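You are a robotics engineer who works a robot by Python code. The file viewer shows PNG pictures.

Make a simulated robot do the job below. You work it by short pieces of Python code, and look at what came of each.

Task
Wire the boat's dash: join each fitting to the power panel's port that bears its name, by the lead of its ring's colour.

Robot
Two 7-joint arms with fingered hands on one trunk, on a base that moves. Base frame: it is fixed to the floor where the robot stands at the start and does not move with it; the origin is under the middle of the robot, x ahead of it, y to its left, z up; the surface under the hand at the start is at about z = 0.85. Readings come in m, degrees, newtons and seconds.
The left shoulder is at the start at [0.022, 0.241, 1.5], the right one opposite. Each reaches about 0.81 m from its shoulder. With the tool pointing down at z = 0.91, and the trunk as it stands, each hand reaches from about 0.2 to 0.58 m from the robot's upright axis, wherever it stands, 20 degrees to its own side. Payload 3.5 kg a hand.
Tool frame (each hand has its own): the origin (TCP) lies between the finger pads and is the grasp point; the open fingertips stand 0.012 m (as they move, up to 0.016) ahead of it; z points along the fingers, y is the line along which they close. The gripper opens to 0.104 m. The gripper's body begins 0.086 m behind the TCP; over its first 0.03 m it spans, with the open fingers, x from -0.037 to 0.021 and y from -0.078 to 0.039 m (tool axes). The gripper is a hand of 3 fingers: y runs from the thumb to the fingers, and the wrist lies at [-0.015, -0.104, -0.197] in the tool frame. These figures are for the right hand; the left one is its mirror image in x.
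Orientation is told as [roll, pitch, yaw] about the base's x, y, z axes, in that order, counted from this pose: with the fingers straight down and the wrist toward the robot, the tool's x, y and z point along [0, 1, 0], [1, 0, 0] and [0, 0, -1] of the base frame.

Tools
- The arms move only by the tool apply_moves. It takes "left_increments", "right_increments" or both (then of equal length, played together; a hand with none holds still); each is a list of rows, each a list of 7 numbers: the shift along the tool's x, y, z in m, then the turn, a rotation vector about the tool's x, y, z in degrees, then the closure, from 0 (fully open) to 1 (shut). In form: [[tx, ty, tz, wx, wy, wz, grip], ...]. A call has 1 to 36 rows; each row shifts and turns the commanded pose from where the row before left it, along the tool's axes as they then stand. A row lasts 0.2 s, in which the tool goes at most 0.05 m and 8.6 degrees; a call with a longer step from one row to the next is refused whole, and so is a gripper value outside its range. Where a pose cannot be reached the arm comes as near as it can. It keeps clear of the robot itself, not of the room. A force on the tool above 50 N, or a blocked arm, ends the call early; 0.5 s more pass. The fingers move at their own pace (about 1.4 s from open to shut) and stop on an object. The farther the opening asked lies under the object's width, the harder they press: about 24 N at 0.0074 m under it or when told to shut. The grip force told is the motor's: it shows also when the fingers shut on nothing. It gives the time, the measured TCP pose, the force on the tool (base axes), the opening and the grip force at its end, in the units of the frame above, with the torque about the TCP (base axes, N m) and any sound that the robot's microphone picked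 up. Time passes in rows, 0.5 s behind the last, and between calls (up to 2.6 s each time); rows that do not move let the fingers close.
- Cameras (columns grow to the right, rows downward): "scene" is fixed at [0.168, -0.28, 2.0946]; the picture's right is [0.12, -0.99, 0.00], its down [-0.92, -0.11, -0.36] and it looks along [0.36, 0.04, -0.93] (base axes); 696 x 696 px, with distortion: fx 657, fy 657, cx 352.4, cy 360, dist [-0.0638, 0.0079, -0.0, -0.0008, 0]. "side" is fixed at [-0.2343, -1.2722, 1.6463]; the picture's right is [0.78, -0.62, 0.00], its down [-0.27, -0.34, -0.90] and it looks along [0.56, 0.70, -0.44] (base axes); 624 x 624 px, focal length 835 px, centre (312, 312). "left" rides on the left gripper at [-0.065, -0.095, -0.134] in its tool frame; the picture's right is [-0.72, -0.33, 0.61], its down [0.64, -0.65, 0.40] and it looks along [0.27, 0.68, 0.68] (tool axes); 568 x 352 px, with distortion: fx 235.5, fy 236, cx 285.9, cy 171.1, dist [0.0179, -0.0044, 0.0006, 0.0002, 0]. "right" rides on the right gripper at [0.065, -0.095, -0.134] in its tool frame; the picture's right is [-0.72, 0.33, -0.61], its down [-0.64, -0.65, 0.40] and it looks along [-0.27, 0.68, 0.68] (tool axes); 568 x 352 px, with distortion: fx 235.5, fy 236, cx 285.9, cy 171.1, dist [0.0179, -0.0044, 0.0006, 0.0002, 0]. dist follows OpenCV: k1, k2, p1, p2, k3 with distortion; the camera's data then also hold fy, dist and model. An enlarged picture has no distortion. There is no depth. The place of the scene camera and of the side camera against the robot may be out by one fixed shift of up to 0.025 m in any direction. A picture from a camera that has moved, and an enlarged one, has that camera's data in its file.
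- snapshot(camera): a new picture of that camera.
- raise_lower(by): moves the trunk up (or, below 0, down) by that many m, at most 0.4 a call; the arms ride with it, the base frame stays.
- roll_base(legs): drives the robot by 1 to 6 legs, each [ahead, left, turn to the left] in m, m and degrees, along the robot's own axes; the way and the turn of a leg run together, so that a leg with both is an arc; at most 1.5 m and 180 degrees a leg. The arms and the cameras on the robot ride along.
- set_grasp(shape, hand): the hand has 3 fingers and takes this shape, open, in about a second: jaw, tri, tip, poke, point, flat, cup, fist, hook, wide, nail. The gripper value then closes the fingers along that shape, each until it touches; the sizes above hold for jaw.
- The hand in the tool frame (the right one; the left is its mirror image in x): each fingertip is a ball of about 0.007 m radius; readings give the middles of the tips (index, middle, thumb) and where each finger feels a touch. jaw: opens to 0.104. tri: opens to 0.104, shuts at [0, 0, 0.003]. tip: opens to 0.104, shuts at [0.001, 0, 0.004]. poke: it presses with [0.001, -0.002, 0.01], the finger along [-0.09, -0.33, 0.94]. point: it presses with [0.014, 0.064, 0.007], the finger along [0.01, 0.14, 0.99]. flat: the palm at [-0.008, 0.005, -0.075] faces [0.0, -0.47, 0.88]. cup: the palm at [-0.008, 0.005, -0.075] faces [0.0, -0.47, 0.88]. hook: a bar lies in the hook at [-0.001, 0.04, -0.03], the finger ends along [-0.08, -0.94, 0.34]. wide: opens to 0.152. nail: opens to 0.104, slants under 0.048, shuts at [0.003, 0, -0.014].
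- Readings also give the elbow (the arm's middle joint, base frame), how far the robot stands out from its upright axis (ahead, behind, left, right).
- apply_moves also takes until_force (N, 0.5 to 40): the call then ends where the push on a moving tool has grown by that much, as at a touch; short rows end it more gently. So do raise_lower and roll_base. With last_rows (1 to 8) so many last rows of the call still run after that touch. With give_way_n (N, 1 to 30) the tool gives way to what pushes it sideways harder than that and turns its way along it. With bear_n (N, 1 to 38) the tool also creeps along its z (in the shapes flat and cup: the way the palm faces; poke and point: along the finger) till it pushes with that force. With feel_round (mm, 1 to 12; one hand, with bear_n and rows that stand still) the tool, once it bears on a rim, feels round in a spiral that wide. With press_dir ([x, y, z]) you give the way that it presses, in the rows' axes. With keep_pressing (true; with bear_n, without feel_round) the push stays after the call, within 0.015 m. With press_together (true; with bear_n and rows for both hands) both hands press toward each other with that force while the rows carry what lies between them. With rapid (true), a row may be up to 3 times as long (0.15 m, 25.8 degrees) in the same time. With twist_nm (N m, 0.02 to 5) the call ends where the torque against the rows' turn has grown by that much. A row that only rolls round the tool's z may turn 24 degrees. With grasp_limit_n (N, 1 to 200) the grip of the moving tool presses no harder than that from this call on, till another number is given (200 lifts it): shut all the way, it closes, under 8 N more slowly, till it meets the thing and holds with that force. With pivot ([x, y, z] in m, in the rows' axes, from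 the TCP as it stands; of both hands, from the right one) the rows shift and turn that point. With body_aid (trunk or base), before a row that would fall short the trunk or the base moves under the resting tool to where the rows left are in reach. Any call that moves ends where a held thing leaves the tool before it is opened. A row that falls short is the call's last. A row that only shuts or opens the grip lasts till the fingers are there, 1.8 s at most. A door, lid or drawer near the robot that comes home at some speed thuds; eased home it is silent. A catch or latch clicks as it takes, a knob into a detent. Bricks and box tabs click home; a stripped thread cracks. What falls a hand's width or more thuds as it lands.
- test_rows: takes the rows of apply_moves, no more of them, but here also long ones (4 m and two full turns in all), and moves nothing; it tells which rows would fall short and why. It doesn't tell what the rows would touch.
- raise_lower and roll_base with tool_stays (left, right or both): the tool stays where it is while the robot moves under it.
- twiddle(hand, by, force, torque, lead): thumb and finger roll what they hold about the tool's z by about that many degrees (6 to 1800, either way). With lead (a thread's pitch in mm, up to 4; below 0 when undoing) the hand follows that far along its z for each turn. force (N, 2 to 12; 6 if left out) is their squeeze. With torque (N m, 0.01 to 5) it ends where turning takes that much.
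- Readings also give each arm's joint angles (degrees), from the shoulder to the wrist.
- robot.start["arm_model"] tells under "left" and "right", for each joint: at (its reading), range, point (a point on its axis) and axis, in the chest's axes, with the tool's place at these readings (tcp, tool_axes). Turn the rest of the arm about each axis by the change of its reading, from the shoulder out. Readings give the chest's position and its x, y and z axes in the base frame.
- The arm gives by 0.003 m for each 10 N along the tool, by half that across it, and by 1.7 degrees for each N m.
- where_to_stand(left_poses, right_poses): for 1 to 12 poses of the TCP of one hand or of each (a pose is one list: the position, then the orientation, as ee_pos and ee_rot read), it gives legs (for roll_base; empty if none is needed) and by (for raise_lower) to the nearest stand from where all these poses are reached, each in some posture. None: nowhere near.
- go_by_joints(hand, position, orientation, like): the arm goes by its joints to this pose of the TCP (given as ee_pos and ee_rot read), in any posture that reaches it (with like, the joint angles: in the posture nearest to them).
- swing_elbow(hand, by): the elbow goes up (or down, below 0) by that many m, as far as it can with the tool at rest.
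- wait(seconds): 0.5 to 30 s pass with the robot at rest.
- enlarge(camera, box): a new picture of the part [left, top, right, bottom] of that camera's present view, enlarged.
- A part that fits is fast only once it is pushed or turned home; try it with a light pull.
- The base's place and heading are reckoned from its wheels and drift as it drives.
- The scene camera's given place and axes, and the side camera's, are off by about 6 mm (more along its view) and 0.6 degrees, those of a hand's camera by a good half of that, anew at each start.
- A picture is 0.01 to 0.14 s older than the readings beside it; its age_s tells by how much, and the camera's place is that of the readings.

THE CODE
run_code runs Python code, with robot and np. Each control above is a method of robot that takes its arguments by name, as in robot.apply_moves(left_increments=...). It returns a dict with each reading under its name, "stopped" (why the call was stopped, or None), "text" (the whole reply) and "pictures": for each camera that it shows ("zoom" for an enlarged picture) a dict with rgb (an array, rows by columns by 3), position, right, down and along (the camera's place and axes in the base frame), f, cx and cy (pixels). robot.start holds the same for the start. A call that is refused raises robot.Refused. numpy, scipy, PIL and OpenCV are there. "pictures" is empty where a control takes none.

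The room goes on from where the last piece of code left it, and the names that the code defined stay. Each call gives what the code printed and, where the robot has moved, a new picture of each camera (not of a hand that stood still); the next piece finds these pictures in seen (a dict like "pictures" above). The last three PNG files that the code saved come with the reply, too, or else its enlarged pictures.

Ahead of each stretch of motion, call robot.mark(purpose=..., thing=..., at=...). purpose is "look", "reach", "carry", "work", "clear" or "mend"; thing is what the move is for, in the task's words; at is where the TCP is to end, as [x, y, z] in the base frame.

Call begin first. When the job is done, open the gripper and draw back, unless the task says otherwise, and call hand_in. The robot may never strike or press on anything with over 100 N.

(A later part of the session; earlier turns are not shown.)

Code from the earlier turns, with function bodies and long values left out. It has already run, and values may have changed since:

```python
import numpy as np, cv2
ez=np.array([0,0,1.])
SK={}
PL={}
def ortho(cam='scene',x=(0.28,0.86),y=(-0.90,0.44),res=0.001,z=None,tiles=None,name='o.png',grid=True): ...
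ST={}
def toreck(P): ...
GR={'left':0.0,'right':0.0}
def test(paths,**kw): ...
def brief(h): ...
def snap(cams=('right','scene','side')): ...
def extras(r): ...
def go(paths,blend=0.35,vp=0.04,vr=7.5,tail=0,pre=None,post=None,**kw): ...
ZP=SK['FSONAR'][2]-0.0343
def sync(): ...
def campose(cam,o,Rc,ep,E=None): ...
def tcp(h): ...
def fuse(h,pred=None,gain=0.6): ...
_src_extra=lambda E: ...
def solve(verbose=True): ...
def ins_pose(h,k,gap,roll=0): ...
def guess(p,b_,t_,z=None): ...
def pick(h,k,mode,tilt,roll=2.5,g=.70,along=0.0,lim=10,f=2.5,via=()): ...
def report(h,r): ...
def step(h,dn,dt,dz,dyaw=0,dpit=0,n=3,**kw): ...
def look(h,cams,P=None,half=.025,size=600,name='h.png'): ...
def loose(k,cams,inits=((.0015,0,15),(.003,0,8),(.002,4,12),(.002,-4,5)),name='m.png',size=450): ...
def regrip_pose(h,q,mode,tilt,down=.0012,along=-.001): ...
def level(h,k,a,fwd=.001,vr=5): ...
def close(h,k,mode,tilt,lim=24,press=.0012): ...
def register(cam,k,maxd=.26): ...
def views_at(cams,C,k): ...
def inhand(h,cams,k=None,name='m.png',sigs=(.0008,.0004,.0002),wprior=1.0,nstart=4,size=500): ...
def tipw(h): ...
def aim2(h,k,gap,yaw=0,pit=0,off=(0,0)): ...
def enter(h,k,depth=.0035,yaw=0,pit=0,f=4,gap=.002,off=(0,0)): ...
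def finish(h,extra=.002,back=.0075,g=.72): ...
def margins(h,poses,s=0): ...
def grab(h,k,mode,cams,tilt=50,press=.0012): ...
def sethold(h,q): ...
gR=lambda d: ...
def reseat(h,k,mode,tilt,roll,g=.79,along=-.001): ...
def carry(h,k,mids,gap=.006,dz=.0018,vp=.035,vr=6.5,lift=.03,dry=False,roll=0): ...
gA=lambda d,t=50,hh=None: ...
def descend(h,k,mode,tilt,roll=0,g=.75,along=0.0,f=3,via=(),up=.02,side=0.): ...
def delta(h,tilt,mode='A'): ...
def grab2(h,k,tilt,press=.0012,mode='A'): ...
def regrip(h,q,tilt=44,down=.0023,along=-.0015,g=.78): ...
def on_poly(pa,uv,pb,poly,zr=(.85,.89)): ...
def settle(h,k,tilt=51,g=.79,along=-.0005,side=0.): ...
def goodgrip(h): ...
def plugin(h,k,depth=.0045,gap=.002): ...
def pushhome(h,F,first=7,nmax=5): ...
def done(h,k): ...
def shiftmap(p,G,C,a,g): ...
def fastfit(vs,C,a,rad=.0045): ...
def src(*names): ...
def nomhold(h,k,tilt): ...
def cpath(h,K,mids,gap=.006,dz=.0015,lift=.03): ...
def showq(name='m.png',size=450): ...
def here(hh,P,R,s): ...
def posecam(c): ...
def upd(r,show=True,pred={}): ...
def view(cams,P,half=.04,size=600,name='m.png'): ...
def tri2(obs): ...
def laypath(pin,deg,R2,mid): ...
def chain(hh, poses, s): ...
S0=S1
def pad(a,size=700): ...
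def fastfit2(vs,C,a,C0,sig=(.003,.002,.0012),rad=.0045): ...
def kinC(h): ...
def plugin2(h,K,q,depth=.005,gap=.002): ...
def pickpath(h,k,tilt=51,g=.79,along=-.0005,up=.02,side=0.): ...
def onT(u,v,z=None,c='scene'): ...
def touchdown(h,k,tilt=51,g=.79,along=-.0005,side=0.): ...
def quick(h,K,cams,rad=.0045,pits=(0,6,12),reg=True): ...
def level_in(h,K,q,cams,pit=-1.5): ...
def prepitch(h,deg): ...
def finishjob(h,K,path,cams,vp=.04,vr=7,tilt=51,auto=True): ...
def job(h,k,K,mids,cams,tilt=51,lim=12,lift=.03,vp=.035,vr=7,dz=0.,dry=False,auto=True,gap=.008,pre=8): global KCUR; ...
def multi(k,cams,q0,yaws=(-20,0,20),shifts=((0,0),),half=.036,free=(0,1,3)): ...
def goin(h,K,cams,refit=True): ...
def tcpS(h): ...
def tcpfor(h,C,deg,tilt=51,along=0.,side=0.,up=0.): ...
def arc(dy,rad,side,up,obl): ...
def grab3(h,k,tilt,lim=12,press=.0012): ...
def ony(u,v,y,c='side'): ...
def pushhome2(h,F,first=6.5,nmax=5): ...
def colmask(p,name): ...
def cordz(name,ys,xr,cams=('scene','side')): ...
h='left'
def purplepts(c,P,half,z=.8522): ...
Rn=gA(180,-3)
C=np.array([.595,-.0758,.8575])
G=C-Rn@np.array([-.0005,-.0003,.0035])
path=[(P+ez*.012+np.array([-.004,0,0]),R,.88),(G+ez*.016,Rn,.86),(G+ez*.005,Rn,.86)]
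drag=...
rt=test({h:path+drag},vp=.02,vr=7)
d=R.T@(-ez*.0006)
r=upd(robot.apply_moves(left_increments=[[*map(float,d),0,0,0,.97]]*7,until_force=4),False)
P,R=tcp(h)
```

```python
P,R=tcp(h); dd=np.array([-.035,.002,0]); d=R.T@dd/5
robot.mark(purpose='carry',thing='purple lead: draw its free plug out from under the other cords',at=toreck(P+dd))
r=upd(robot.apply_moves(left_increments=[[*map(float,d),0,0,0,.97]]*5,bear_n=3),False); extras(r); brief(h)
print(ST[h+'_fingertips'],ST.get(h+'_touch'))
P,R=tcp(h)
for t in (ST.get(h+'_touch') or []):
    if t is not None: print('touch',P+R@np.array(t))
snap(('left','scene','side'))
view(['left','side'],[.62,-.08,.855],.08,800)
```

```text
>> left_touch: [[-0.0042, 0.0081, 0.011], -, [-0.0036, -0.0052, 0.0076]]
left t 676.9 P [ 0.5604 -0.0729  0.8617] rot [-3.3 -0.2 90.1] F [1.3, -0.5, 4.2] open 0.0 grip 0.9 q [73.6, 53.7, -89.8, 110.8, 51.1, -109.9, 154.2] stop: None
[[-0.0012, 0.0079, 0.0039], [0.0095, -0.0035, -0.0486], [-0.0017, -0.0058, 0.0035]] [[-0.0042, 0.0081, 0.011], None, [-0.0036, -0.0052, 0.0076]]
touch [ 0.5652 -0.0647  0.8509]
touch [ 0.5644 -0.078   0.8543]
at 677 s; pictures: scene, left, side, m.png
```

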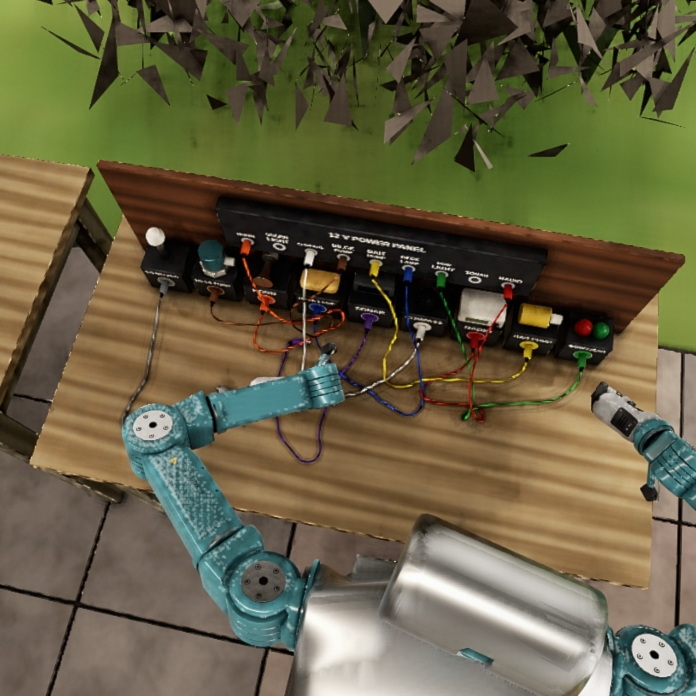

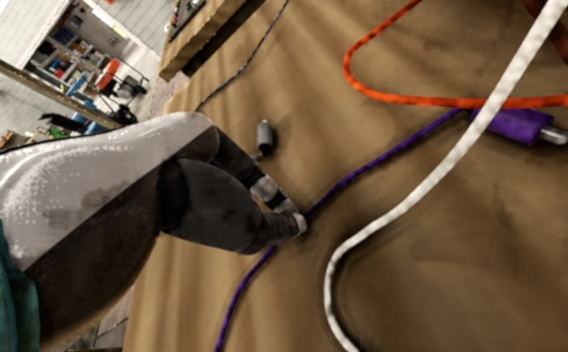

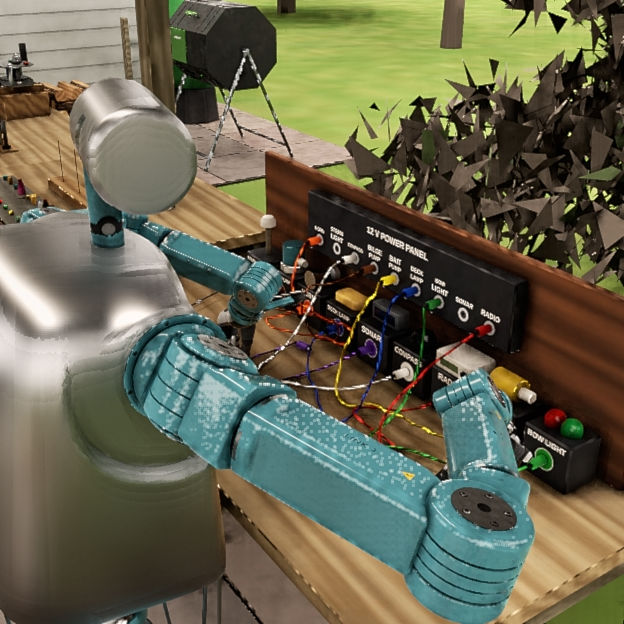

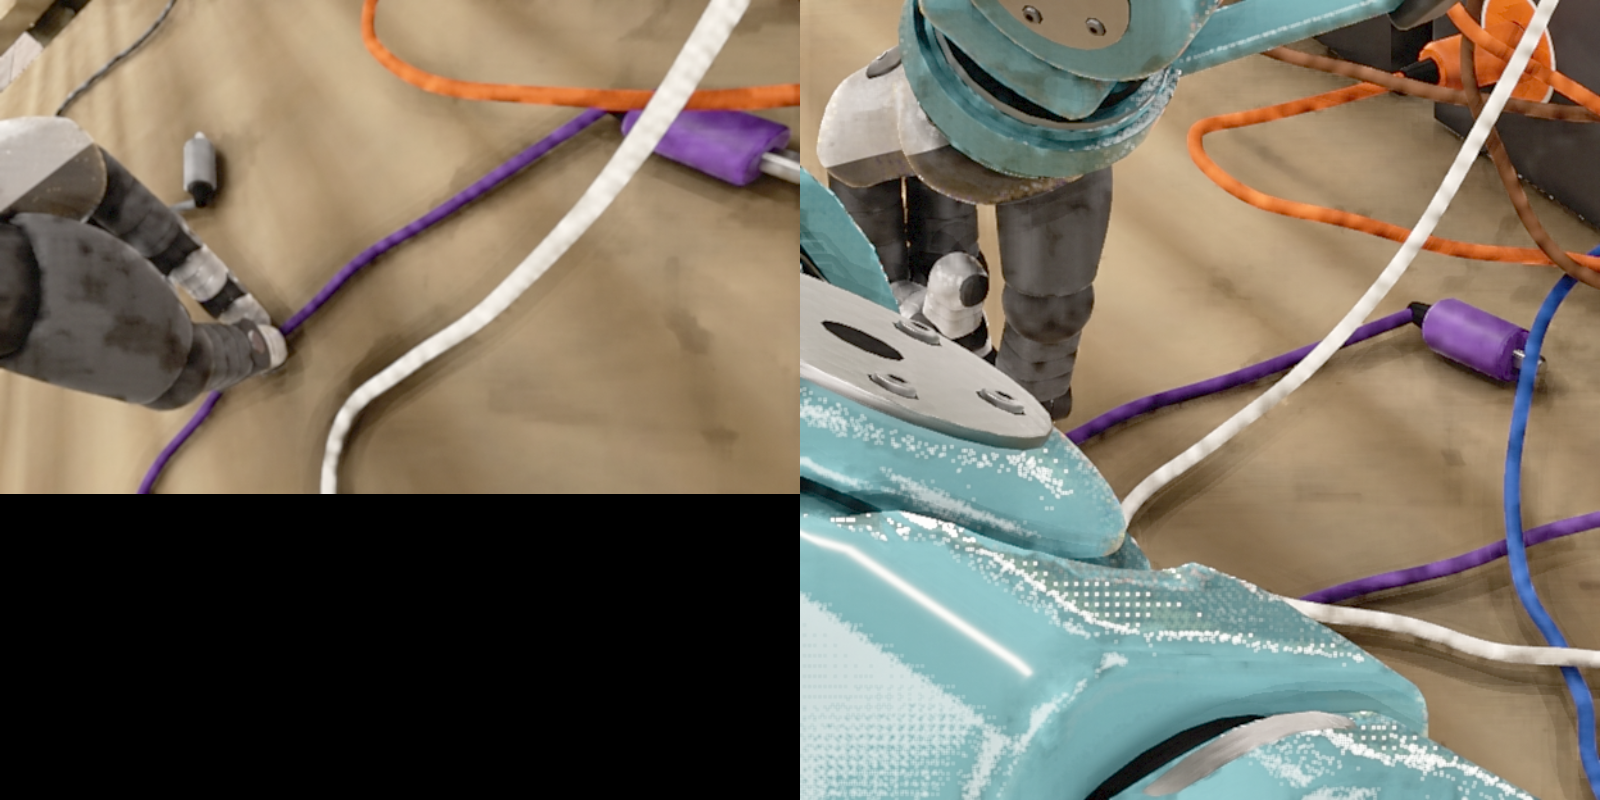

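```python
P,R=tcp(h); dd=np.array([-.085,.028,0]); n=7; d=R.T@dd/n
robot.mark(purpose='carry',thing='purple lead: draw its free plug out into the open',at=toreck(P+dd))
r=upd(robot.apply_moves(left_increments=[[*map(float,d),0,0,0,.97]]*n,bear_n=3),False); extras(r); brief(h)
print(ST[h+'_fingertips'],ST.get(h+'_touch'))
P,R=tcp(h)
for t in (ST.get(h+'_touch') or []):
    if t is not None: print('touch',P+R@np.array(t))
snap(('left','scene','side'))
view(['left','scene','side'],[.57,-.07,.855],.09,600)
```

```text
>> left_touch: [[-0.0031, 0.0069, 0.0096], -, [-0.005, -0.0056, 0.0084]]
left t 678.9 P [ 0.475  -0.0463  0.8613] rot [-3.3 -0.1 90. ] F [2.2, -1.2, 4.6] open 0.0 grip 0.4 q [67.6, 66.1, -90.5, 129.4, 48.1, -111.1, 161.6] stop: None
[[-0.0012, 0.0079, 0.0039], [0.0095, -0.0035, -0.0486], [-0.0017, -0.0058, 0.0035]] [[-0.0031, 0.0069, 0.0096], None, [-0.005, -0.0056, 0.0084]]
touch [ 0.4787 -0.0394  0.8519]
touch [ 0.4805 -0.0519  0.8532]
at 681 s; pictures: scene, left, side, m.png
```

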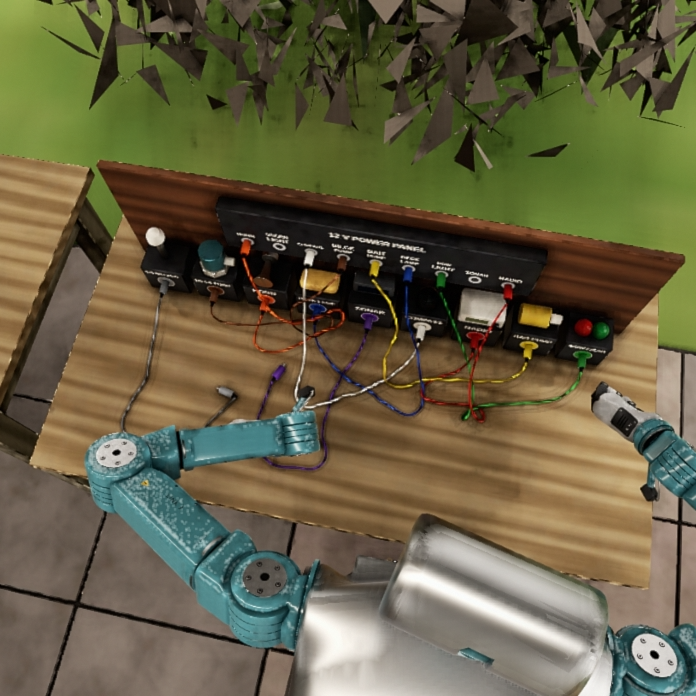

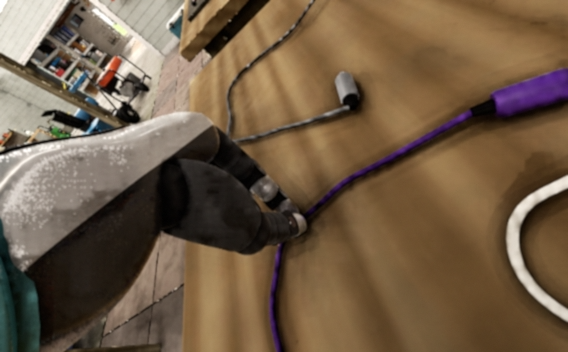

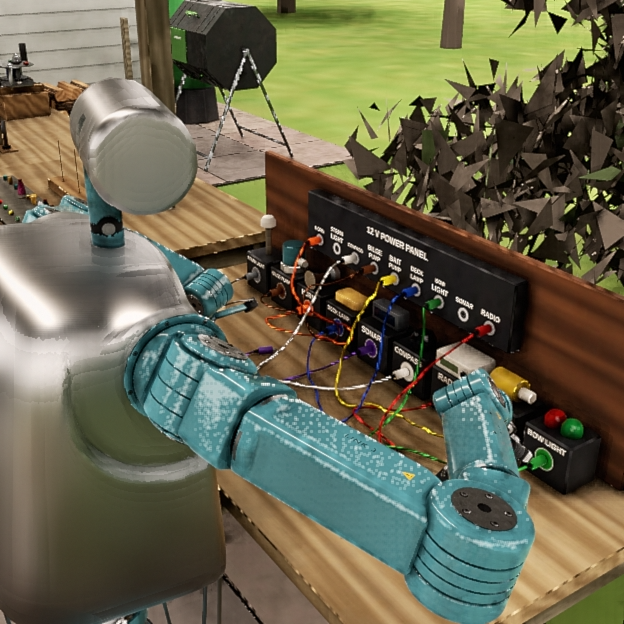

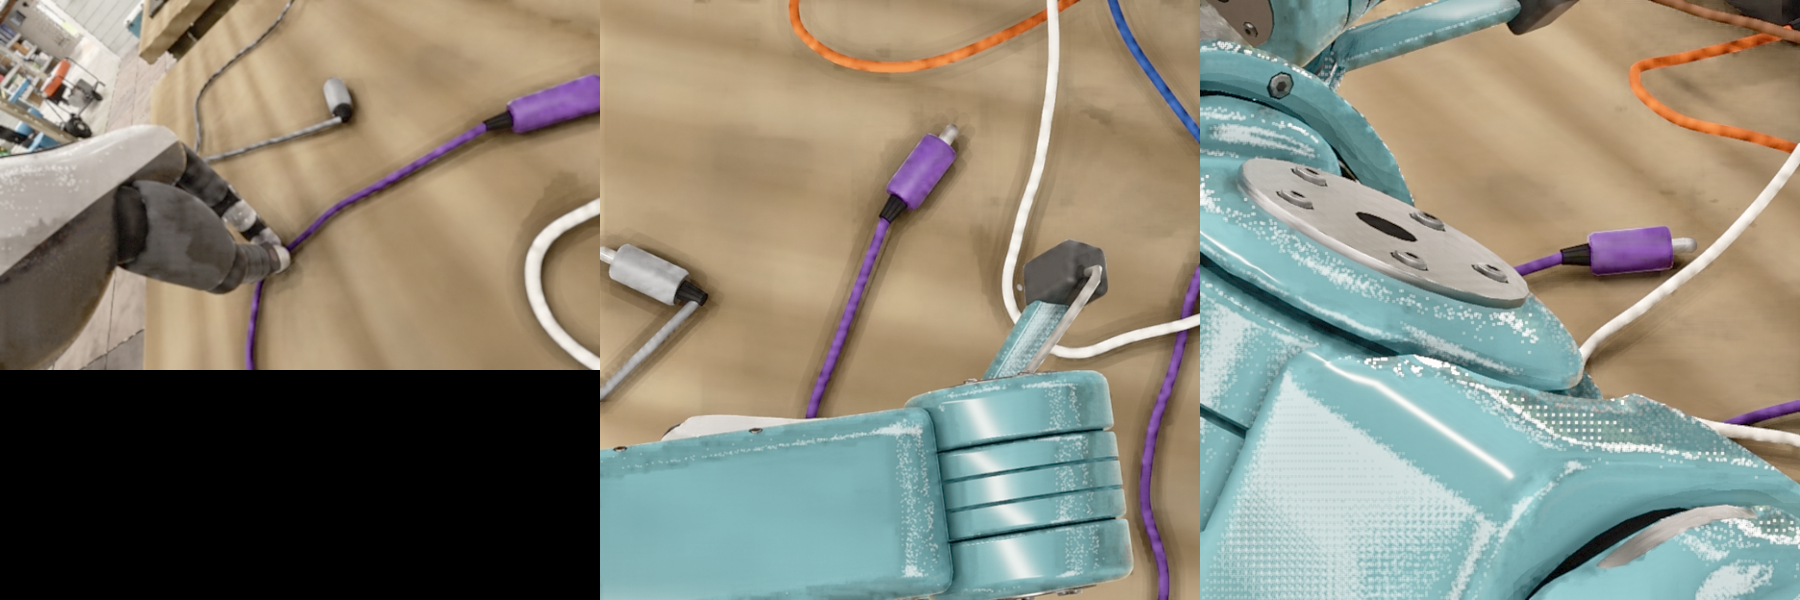

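```python
sync()
q=multi('PSONAR',['scene','side'],np.r_[onT(279,373)[:2],ZP,np.radians(-28),0],yaws=(-10,0,10))
print(list(PL.keys()))
qg=multi('PSTERN',['scene','left'],np.r_[onT(226,392)[:2],ZP,np.radians(70),0],yaws=(-15,0,15))
for C_,y in [((.61,-.08),-28),((.58,-.075),-15),((.56,-.073),-10),((.56,-.073),-5),((.56,-.073),0),((.55,-.073),5)]:
    G,_R=tcpfor(h,np.array(C_),y)
    print(C_,y,chain(h,[((.45,-.06,.93),150,0),((.47,-.07,.95),90,15),((.5,-.07,.93),40,35),(G+ez*.03,y,51),(G,y,51)],S0))
```

```text
0.486 [ 0.623  -0.0708  0.8573] [-27.7   0. ]
  0.486 [ 0.623  -0.0708  0.8573] [-27.7   0. ]
  0.486 [ 0.623  -0.0708  0.8573] [-27.7   0. ]
['white1', 'white2', 'yellow1', 'yellow2', 'purple1', 'purple2', 'grey1', 'grey2', 'orange1', 'orange2', 'brown1', 'brown2', 'blue1', 'blue2', 'green1', 'green2', 'red1', 'red2', 'orangeA', 'orangeB']
  0.284 [0.5709 0.027  0.8573] [71.7  0. ]
  0.284 [0.571  0.027  0.8573] [71.7  0. ]
  0.284 [0.571  0.027  0.8573] [71.7  0. ]
(0.61, -0.08) -28 row 1, 2, 3, 4 (row 1: joint 4 at its end (1 is at the shoulder); short by 0.019 m and 8.0 degr
(0.58, -0.075) -15 row 1, 2, 3, 4 (row 1: joint 4 at its end (1 is at the shoulder); short by 0.019 m and 8.0 degr
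(0.56, -0.073) -10 row 1, 2, 3, 4, 5 (row 1: joint 4 at its end (1 is at the shoulder); short by 0.019 m and 8.0 d
(0.56, -0.073) -5 row 1, 2, 3, 4, 5 (row 1: joint 4 at its end (1 is at the shoulder); short by 0.019 m and 8.0 d
(0.56, -0.073) 0 row 1, 2, 3, 4, 5 (row 1: joint 4 at its end (1 is at the shoulder); short by 0.019 m and 8.0 d
(0.55, -0.073) 5 row 1, 2, 3, 4, 5 (row 1: joint 4 at its end (1 is at the shoulder); short by 0.019 m and 8.0 d
at 681 s; pictures: scene, side, a.png
```

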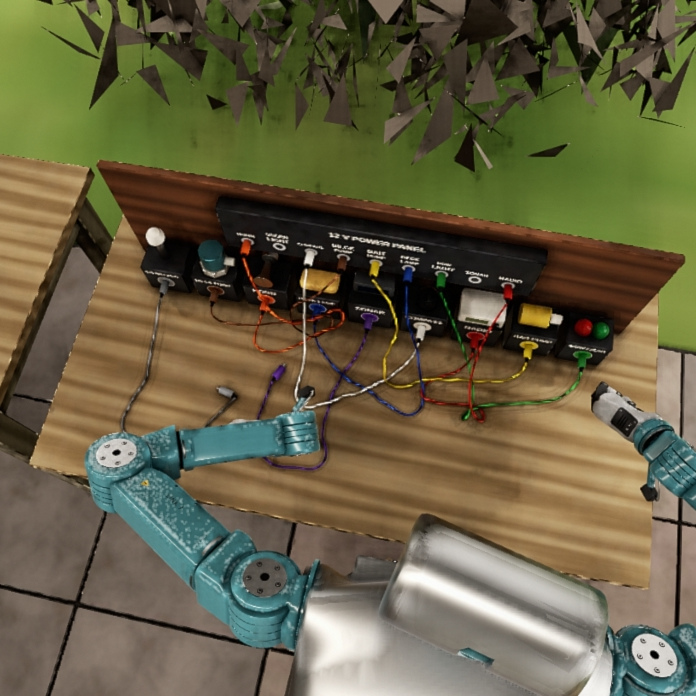

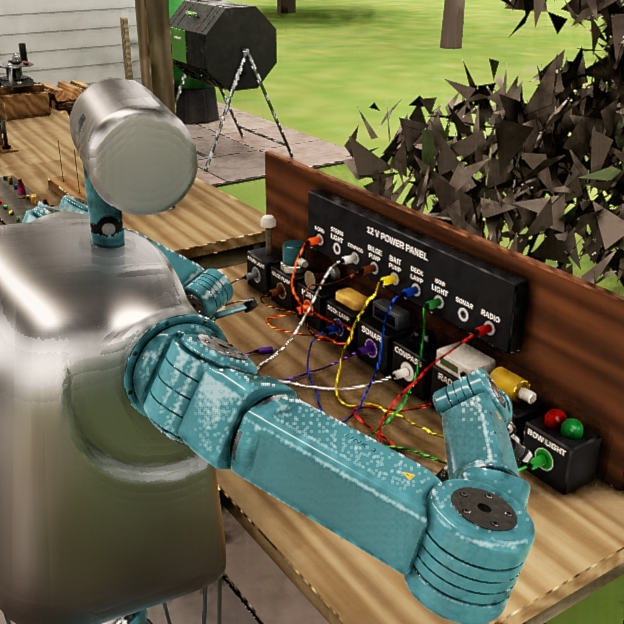

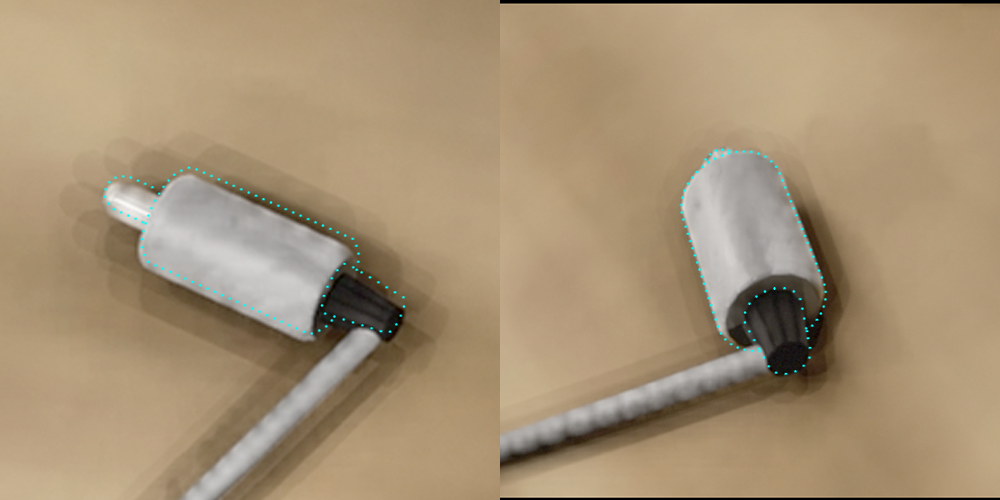

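```python
print(ST['left_joints'] if 'left_joints' in ST else [k for k in ST]); print([j['range'] for j in robot.start['arm_model']['left']['joints']] if 'joints' in robot.start['arm_model']['left'] else robot.start['arm_model']['left'])
print({k:ST[k] for k in ST if 'chest' in k})
PL['purple2']=q.copy(); PL['grey2']=qg.copy()
G,_R=tcpfor(h,q,-27.7)
for via in ([((.50,-.04,.89),175,-3),((.56,-.01,.93),110,5),((.59,-.02,.93),35,30)],[((.51,-.04,.89),175,-3),((.58,-.0,.94),110,10),((.61,-.02,.93),35,35)]):
    print(chain(h,via+[(G+ez*.03,-27.7,51),(G,-27.7,51)],S0))
    print(chain(h,via+[(G+ez*.03,-27.7,51),(G,-27.7,51),(G+ez*.03,-27.7,51),((.58,-.09,.91),-25,51),((.56,-.15,.95),-25,51),((.60,-.27,1.02),-20,51),((.64,-.38,1.06),-10,51),((.70,-.42,1.03),-5,51)],S0))
print(SK['PSONAR'],SK['FSONAR'])
```

```text
['stopped', 'time', 'left_ee_pos', 'left_ee_rot', 'left_wrist_force', 'left_torque', 'left_opening', 'left_grip_force', 'left_shape', 'left_fingertips', 'left_joint angles', 'left_elbow', 'right_ee_pos', 'right_ee_rot', 'right_wrist_force', 'right_torque', 'right_opening', 'right_grip_force', 'right_shape', 'right_fingertips', 'right_joint angles', 'right_elbow', 'trunk travel left (down, up)', 'robot x, y, heading', 'stands out', 'chest position', 'chest axes', 'arm_model', "right joints allow a turn about the tool's z of", 'left_mean force', 'right_mean force', 'stopped in row 6 (right hand)', 'stopped in row 10 (right hand)', 'stopped in row 8 (right hand)', 'the right tool went since the first touch', 'stopped in row 3 (right hand)', 'heard', "left joints allow a turn about the tool's z of", 'stopped in row 5 (left hand)', 'stopped in row 8 (left hand)', 'stopped in row 6 (left hand)', 'stopped in row 7 (left hand)', 'stopped in row 5 (right hand)', 'stopped in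 row 17 (right hand)', 'stopped in leg 1', 'Fn', 'stopped in row 7 (right hand)', 'stopped in row 1 (right hand)', 'right hand out of reach, approached as far as the arm can', 'stopped in row 11 (right hand)', 'stopped in row 4 (left hand)', 'stopped in row 3 (left hand)', 'stopped in row 2 (left hand)', 'left_touch']
{'at': [76.94, 0.44, -57.28, 92.88, 35.63, -112.21, 65.23], 'range': [[-66.0, 170.0], [-23.0, 147.0], [-147.0, 147.0], [2.0, 144.0], [-164.0, 164.0], [-115.0, 115.0], [-172.0, 172.0]], 'point': [[0.02, 0.1735, 0.0], [0.02, 0.2405, 0.0], [0.1081, 0.2412, -0.0204], [0.3175, 0.2187, -0.0531], [0.3527, 0.1428, -0.0111], [0.3677, -0.0164, 0.0904], [0.4011, -0.0164, 0.0466]], 'axis': [[0.0, -1.0, 0.0], [0.226, 0.0, 0.9741], [-0.9741, -0.0077, 0.226], [-0.1861, -0.5405, -0.8205], [-0.0793, 0.8406, -0.5358], [-0.7218, -0.4192, -0.5508], [-0.6066, -0.0001, 0.795]], 'slides': [False, False, False, False, False, False, False], 'tcp': [0.4733, -0.0314, -0.1063], 'tool_axes': [[-0.0002, 1.0, 0.0], [1.0, 0.0002, 0.006], [0.006, 0.0, -1.0]]}
{'chest position': [0.149, -0.3973, 1.21], 'chest axes': [[0.9882, -0.0892, -0.1244], [0.0899, 0.9959, 0.0004], [0.1239, -0.0115, 0.9922]]}
ok
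ok
ok
ok
[ 0.7827 -0.4315  1.0246] [ 0.7486 -0.2419  0.8916]
at 681 s; pictures: scene, side
```

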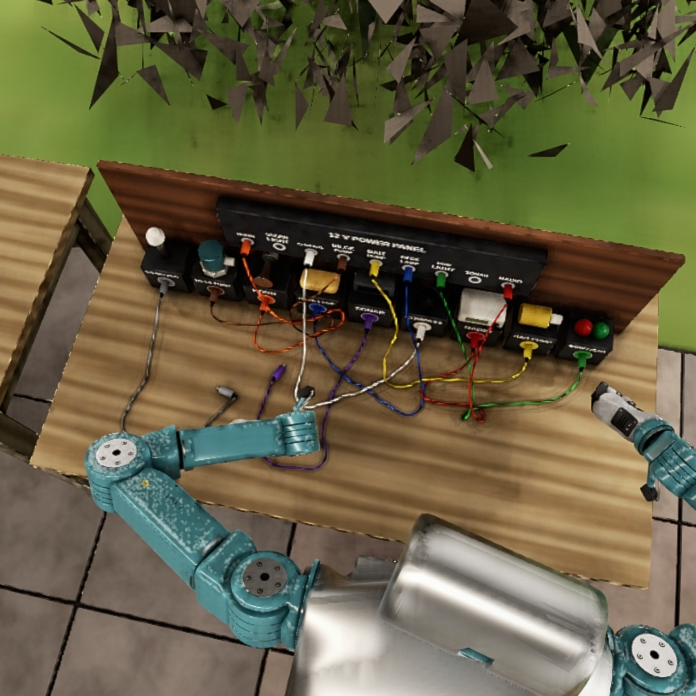

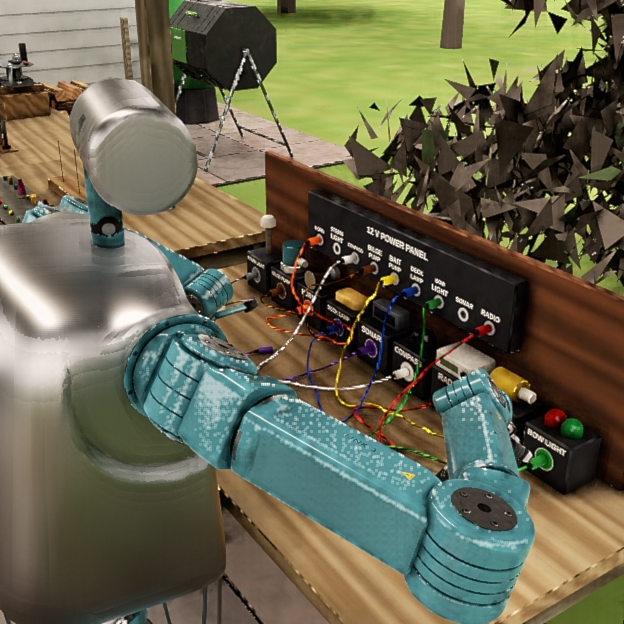

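```python
k='purple2'; P,R=tcp(h)
via=[(P+np.array([.004,0,.014]),R,.93),(np.array([.51,-.04,.895]),gA(170,-3),.85),(np.array([.575,-.005,.935]),gA(110,10),.79),(np.array([.605,-.03,.925]),gA(35,35),.79)]
path=via+pickpath(h,k,up=.03)
rt=test({h:path},vr=8)
if 'every row is in reach' in rt['text']:
    robot.mark(purpose='reach',thing='purple lead: its free plug',at=toreck(path[-1][0]))
    r=go({h:path},vr=8)
    q2=multi(k,['left','scene','side'],PL[k],yaws=(0,))
    print(q2-PL[k])
```

```text
30 rows: every row is in reach | left fingertips at the last pose, as now bent (base frame): [[0.621, -0.079, 0.859], [0.596, -0.053, 0.9], [0.626, -0.067, 0.859]]
left t 687.4 P [ 0.619  -0.0684  0.8619] rot [  51.    -0.1 -117.7] F [-0.3, 0.4, 0.4] open 0.022 grip 0.0 q [57.0, 73.8, -80.1, 81.0, 157.3, -50.2, -169.7] stop: None
   err mm [-1.2  1.6 -2.8] deg [-0.09  0.05 -0.02] 30 rows; elbow [0.3037, 0.1137, 1.1399]
  0.104 [ 0.6149 -0.0705  0.8573] [-7.3  0. ]
[-0.0082  0.0003  0.      0.3553  0.    ]
at 687 s; pictures: scene, left, side, a.png
```

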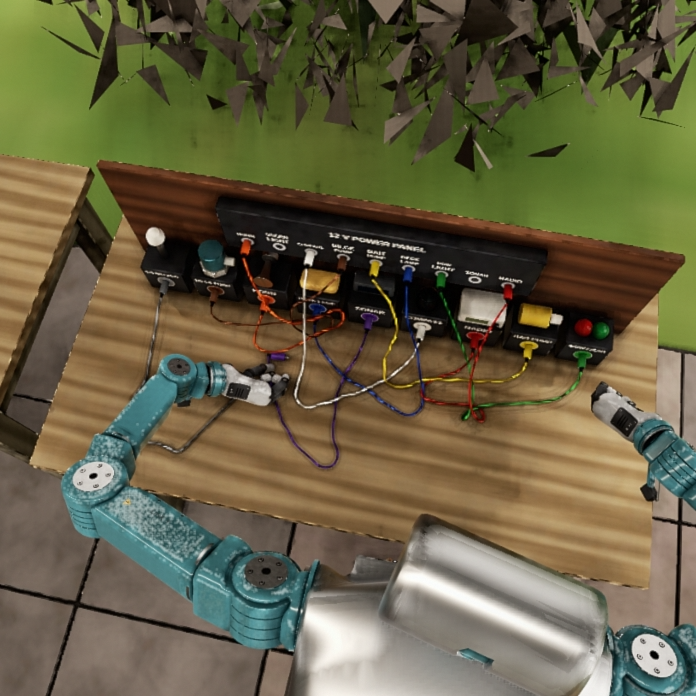

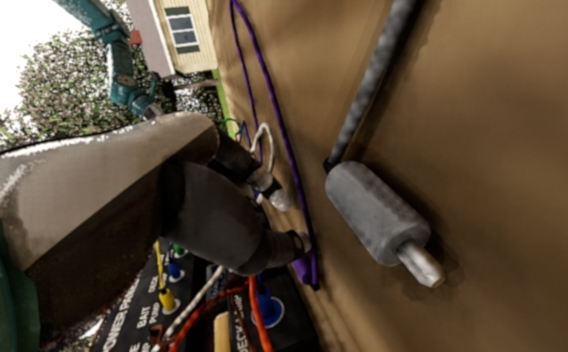

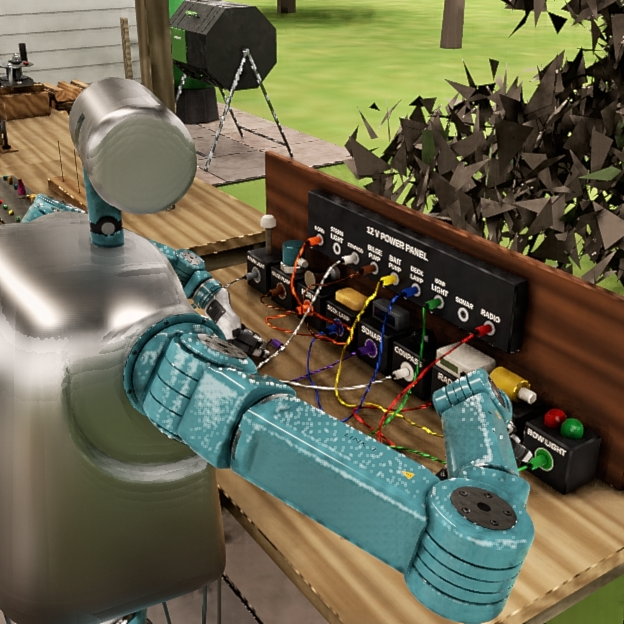

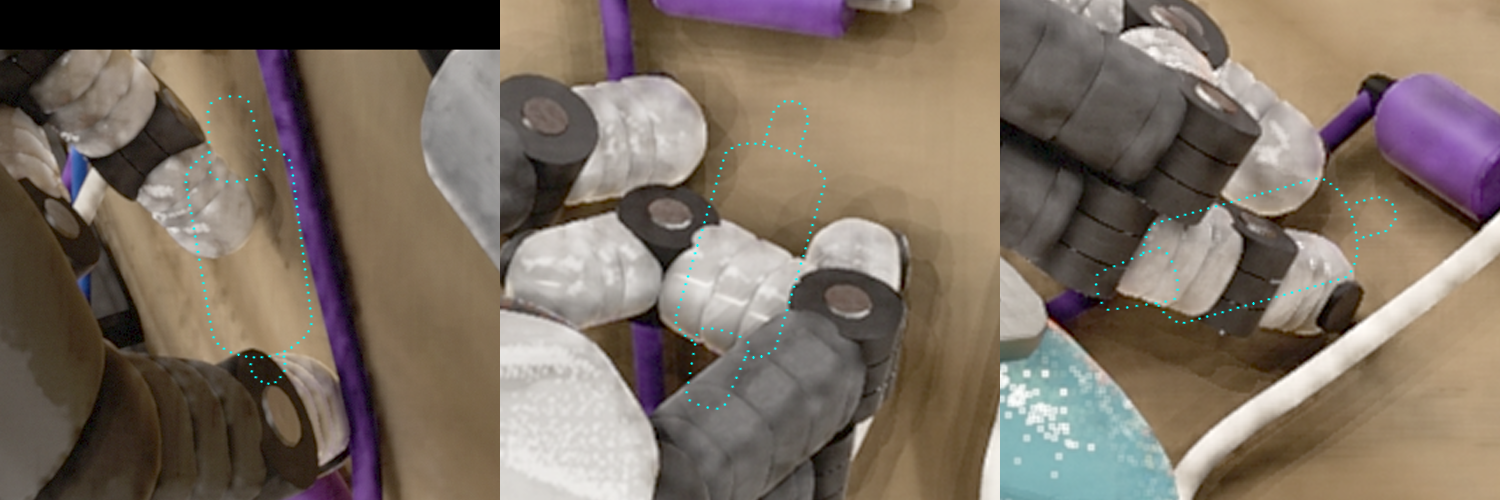

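```python
sync()
q=multi('PSONAR',['scene','side'],np.r_[onT(278,356)[:2],ZP,np.radians(-85),0],yaws=(-10,0,10))
view(['scene','side'],[.66,-.07,.86],.06,800)
_=ortho(x=(0.33,0.83),y=(-0.45,0.25),res=0.0006)
```

```text
0.410 [ 0.6573 -0.0649  0.8573] [-92.1   0. ]
  0.410 [ 0.6573 -0.0649  0.8573] [-92.3   0. ]
  0.410 [ 0.6573 -0.0649  0.8573] [-92.3   0. ]
at 687 s; pictures: a.png, m.png, o.png
```

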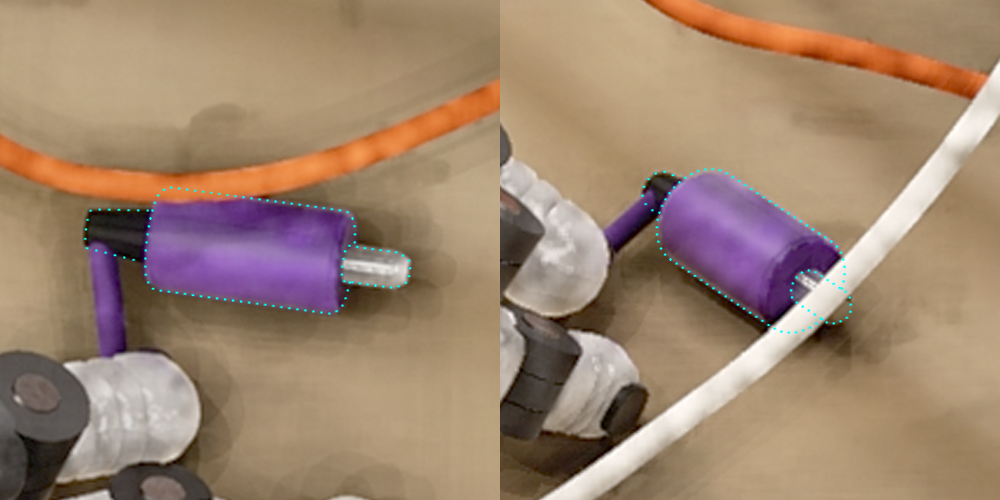

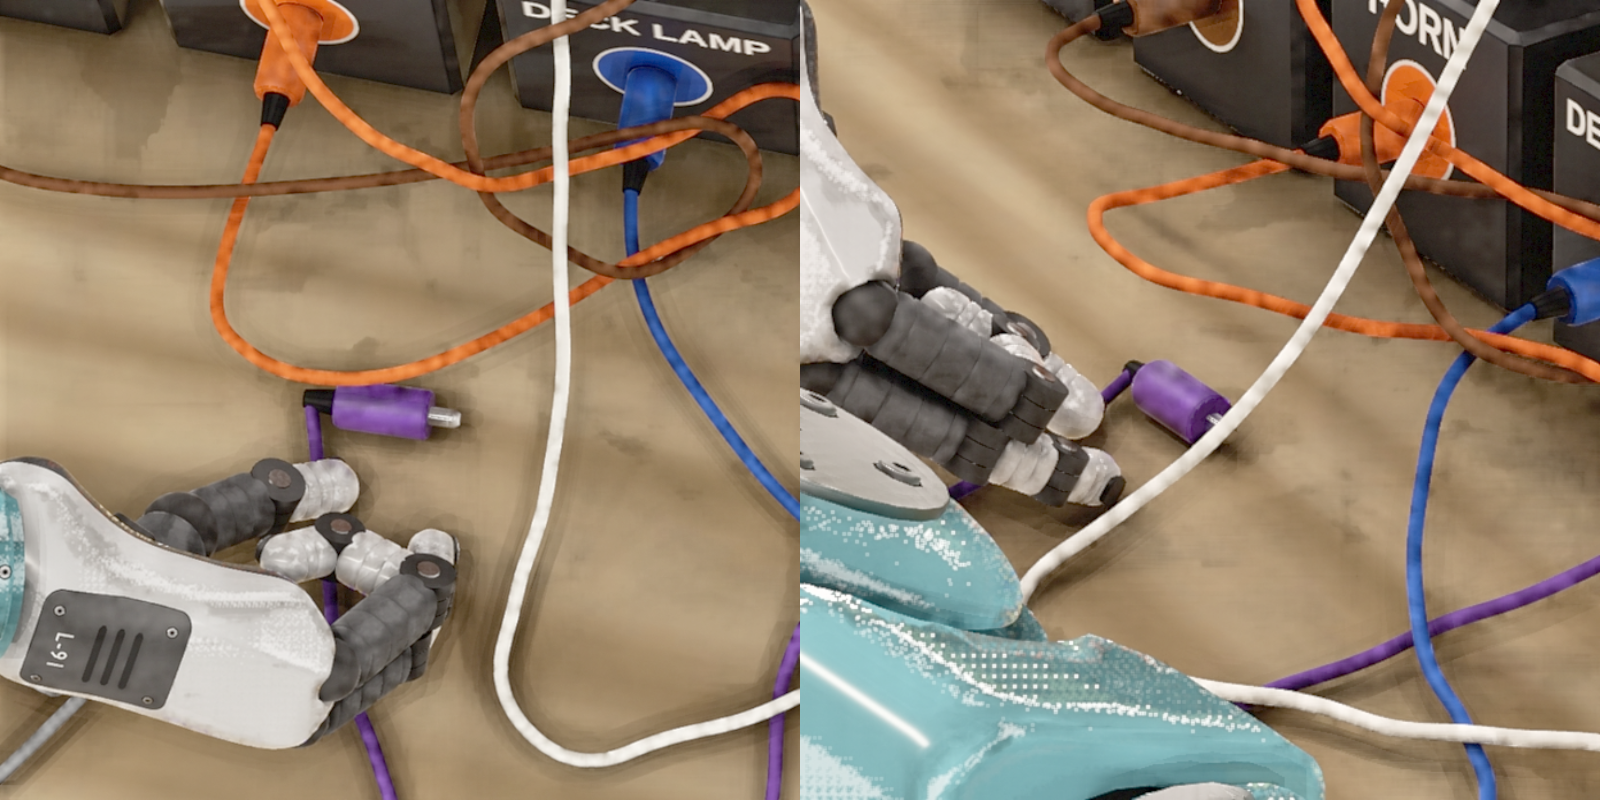

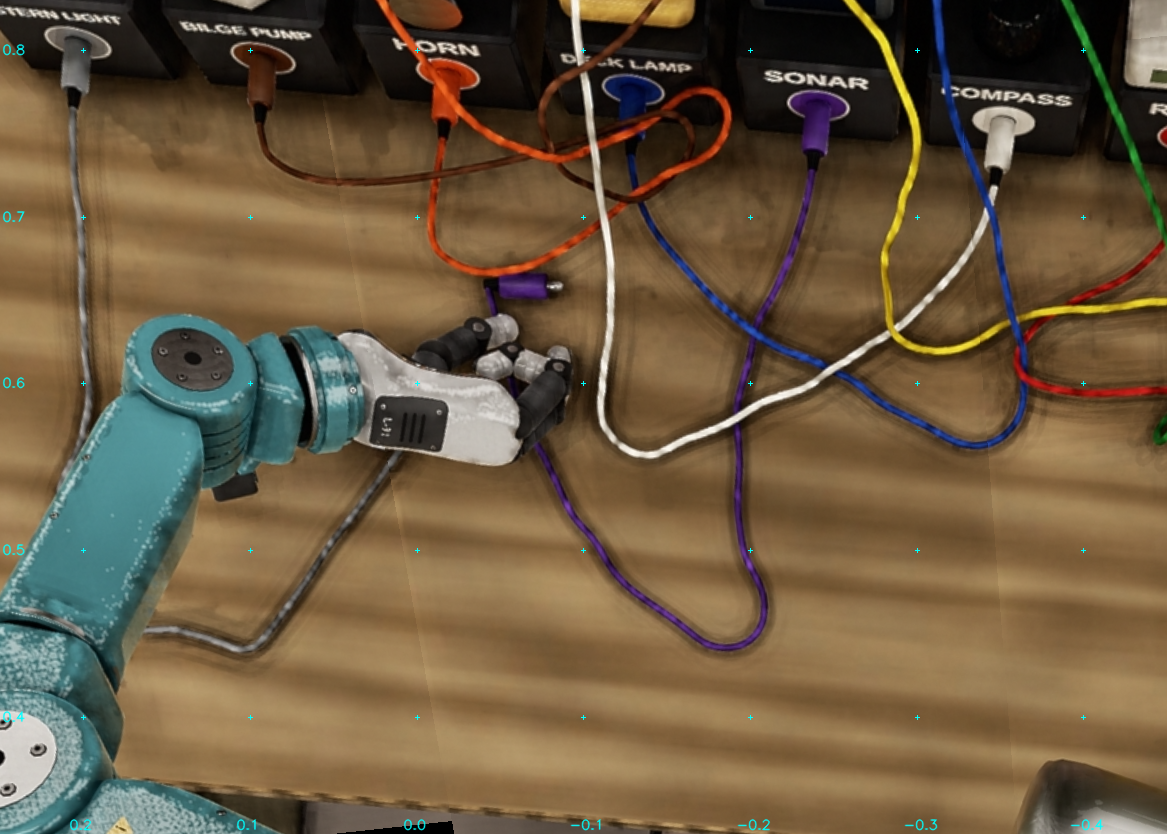

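```python
for c in ['scene','left']:
    pts=purplepts(c,[.51,-.11,.852],.07)
    print(c,len(pts))
    for x in np.arange(.46,.58,.01):
        s=pts[(abs(pts[:,0]-x)<.002)&(pts[:,1]>-.17)]
        if len(s): print('  x %.2f y %.4f  (%.4f..%.4f) n %d'%(x,np.median(s[:,1]),s[:,1].min(),s[:,1].max(),len(s)))
print(tcp('right'),ST['right_joint angles'],ST['stands out'])
for (x,y,yw) in [(.52,-.094,27),(.50,-.107,36),(.48,-.125,44)]:
    for tl in (0,15,30):
        print(x,tl,chain('right',[((.53,-.52,.97),30,tl+10),((.50,-.28,.94),yw,tl),((x,y,.89),yw,tl),((x,y,.861),yw,tl),((x-.105,y-.025,.861),15,tl)],S0))
```

```text
scene 4420
  x 0.46 y -0.1521  (-0.1570..-0.1474) n 79
  x 0.47 y -0.1376  (-0.1433..-0.1329) n 79
  x 0.48 y -0.1248  (-0.1288..-0.1207) n 67
  x 0.49 y -0.1161  (-0.1195..-0.1130) n 55
  x 0.50 y -0.1100  (-0.1127..-0.1070) n 52
  x 0.51 y -0.1030  (-0.1066..-0.0988) n 58
  x 0.52 y -0.0942  (-0.0976..-0.0917) n 53
  x 0.53 y -0.0883  (-0.0904..-0.0859) n 49
  x 0.54 y -0.0840  (-0.0866..-0.0814) n 51
  x 0.55 y -0.0791  (-0.0821..-0.0766) n 50
  x 0.56 y -0.0737  (-0.0768..-0.0705) n 49
left 1359
  x 0.46 y -0.1502  (-0.1561..-0.1446) n 11
  x 0.47 y -0.1359  (-0.1432..-0.1291) n 17
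  x 0.48 y -0.1226  (-0.1299..-0.1157) n 21
  x 0.49 y -0.1143  (-0.1216..-0.1082) n 25
  x 0.50 y -0.1084  (-0.1139..0.2275) n 24
  x 0.51 y -0.1011  (-0.1078..0.2530) n 28
  x 0.52 y -0.0920  (-0.0980..-0.0859) n 30
  x 0.53 y -0.0871  (-0.0941..-0.0821) n 31
  x 0.54 y -0.0825  (-0.0888..-0.0769) n 32
  x 0.55 y -0.0781  (-0.0842..-0.0729) n 32
  x 0.56 y -0.0719  (-0.0782..-0.0670) n 32
  x 0.57 y -0.0677  (-0.0735..-0.0593) n 33
(array([ 0.5975, -0.702 ,  0.9786]), array([[-0.638 ,  0.4262,  0.6413],
       [ 0.3019,  0.9046, -0.3008],
       [-0.7083,  0.0017, -0.7059]])) [66.7, 72.4, -72.2, 124.6, 41.9, -37.7, -16.2] [0.543, 0.24, 0.588, 0.588]
0.52 0 row 3, 4, 5 (row 3: joint 2 at its end (1 is at the shoulder); short by 0.106 m and 0.0 degrees
0.52 15 row 3, 4, 5 (row 3: joint 2 at its end (1 is at the shoulder); short by 0.059 m and 0.0 degrees
0.52 30 row 3, 4, 5 (row 3: joint 2 at its end (1 is at the shoulder); short by 0.023 m and 0.0 degrees
0.5 0 row 3, 4, 5 (row 3: joint 2 at its end (1 is at the shoulder); short by 0.105 m and 0.0 degrees
0.5 15 row 3, 4, 5 (row 3: joint 2 at its end (1 is at the shoulder); short by 0.051 m and 0.0 degrees
0.5 30 row 3, 4 (row 3: joint 2 at its end (1 is at the shoulder); short by 0.008 m and 0.0 degrees; a
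0.48 0 row 3, 4, 5 (row 3: joint 2 at its end (1 is at the shoulder); short by 0.101 m and 0.0 degrees
0.48 15 row 3, 4, 5 (row 3: joint 2 at its end (1 is at the shoulder); short by 0.039 m and 0.0 degrees
0.48 30 ok
at 687 s; pictures: scene, side, 2149_zoom.png, 2150_zoom.png
```

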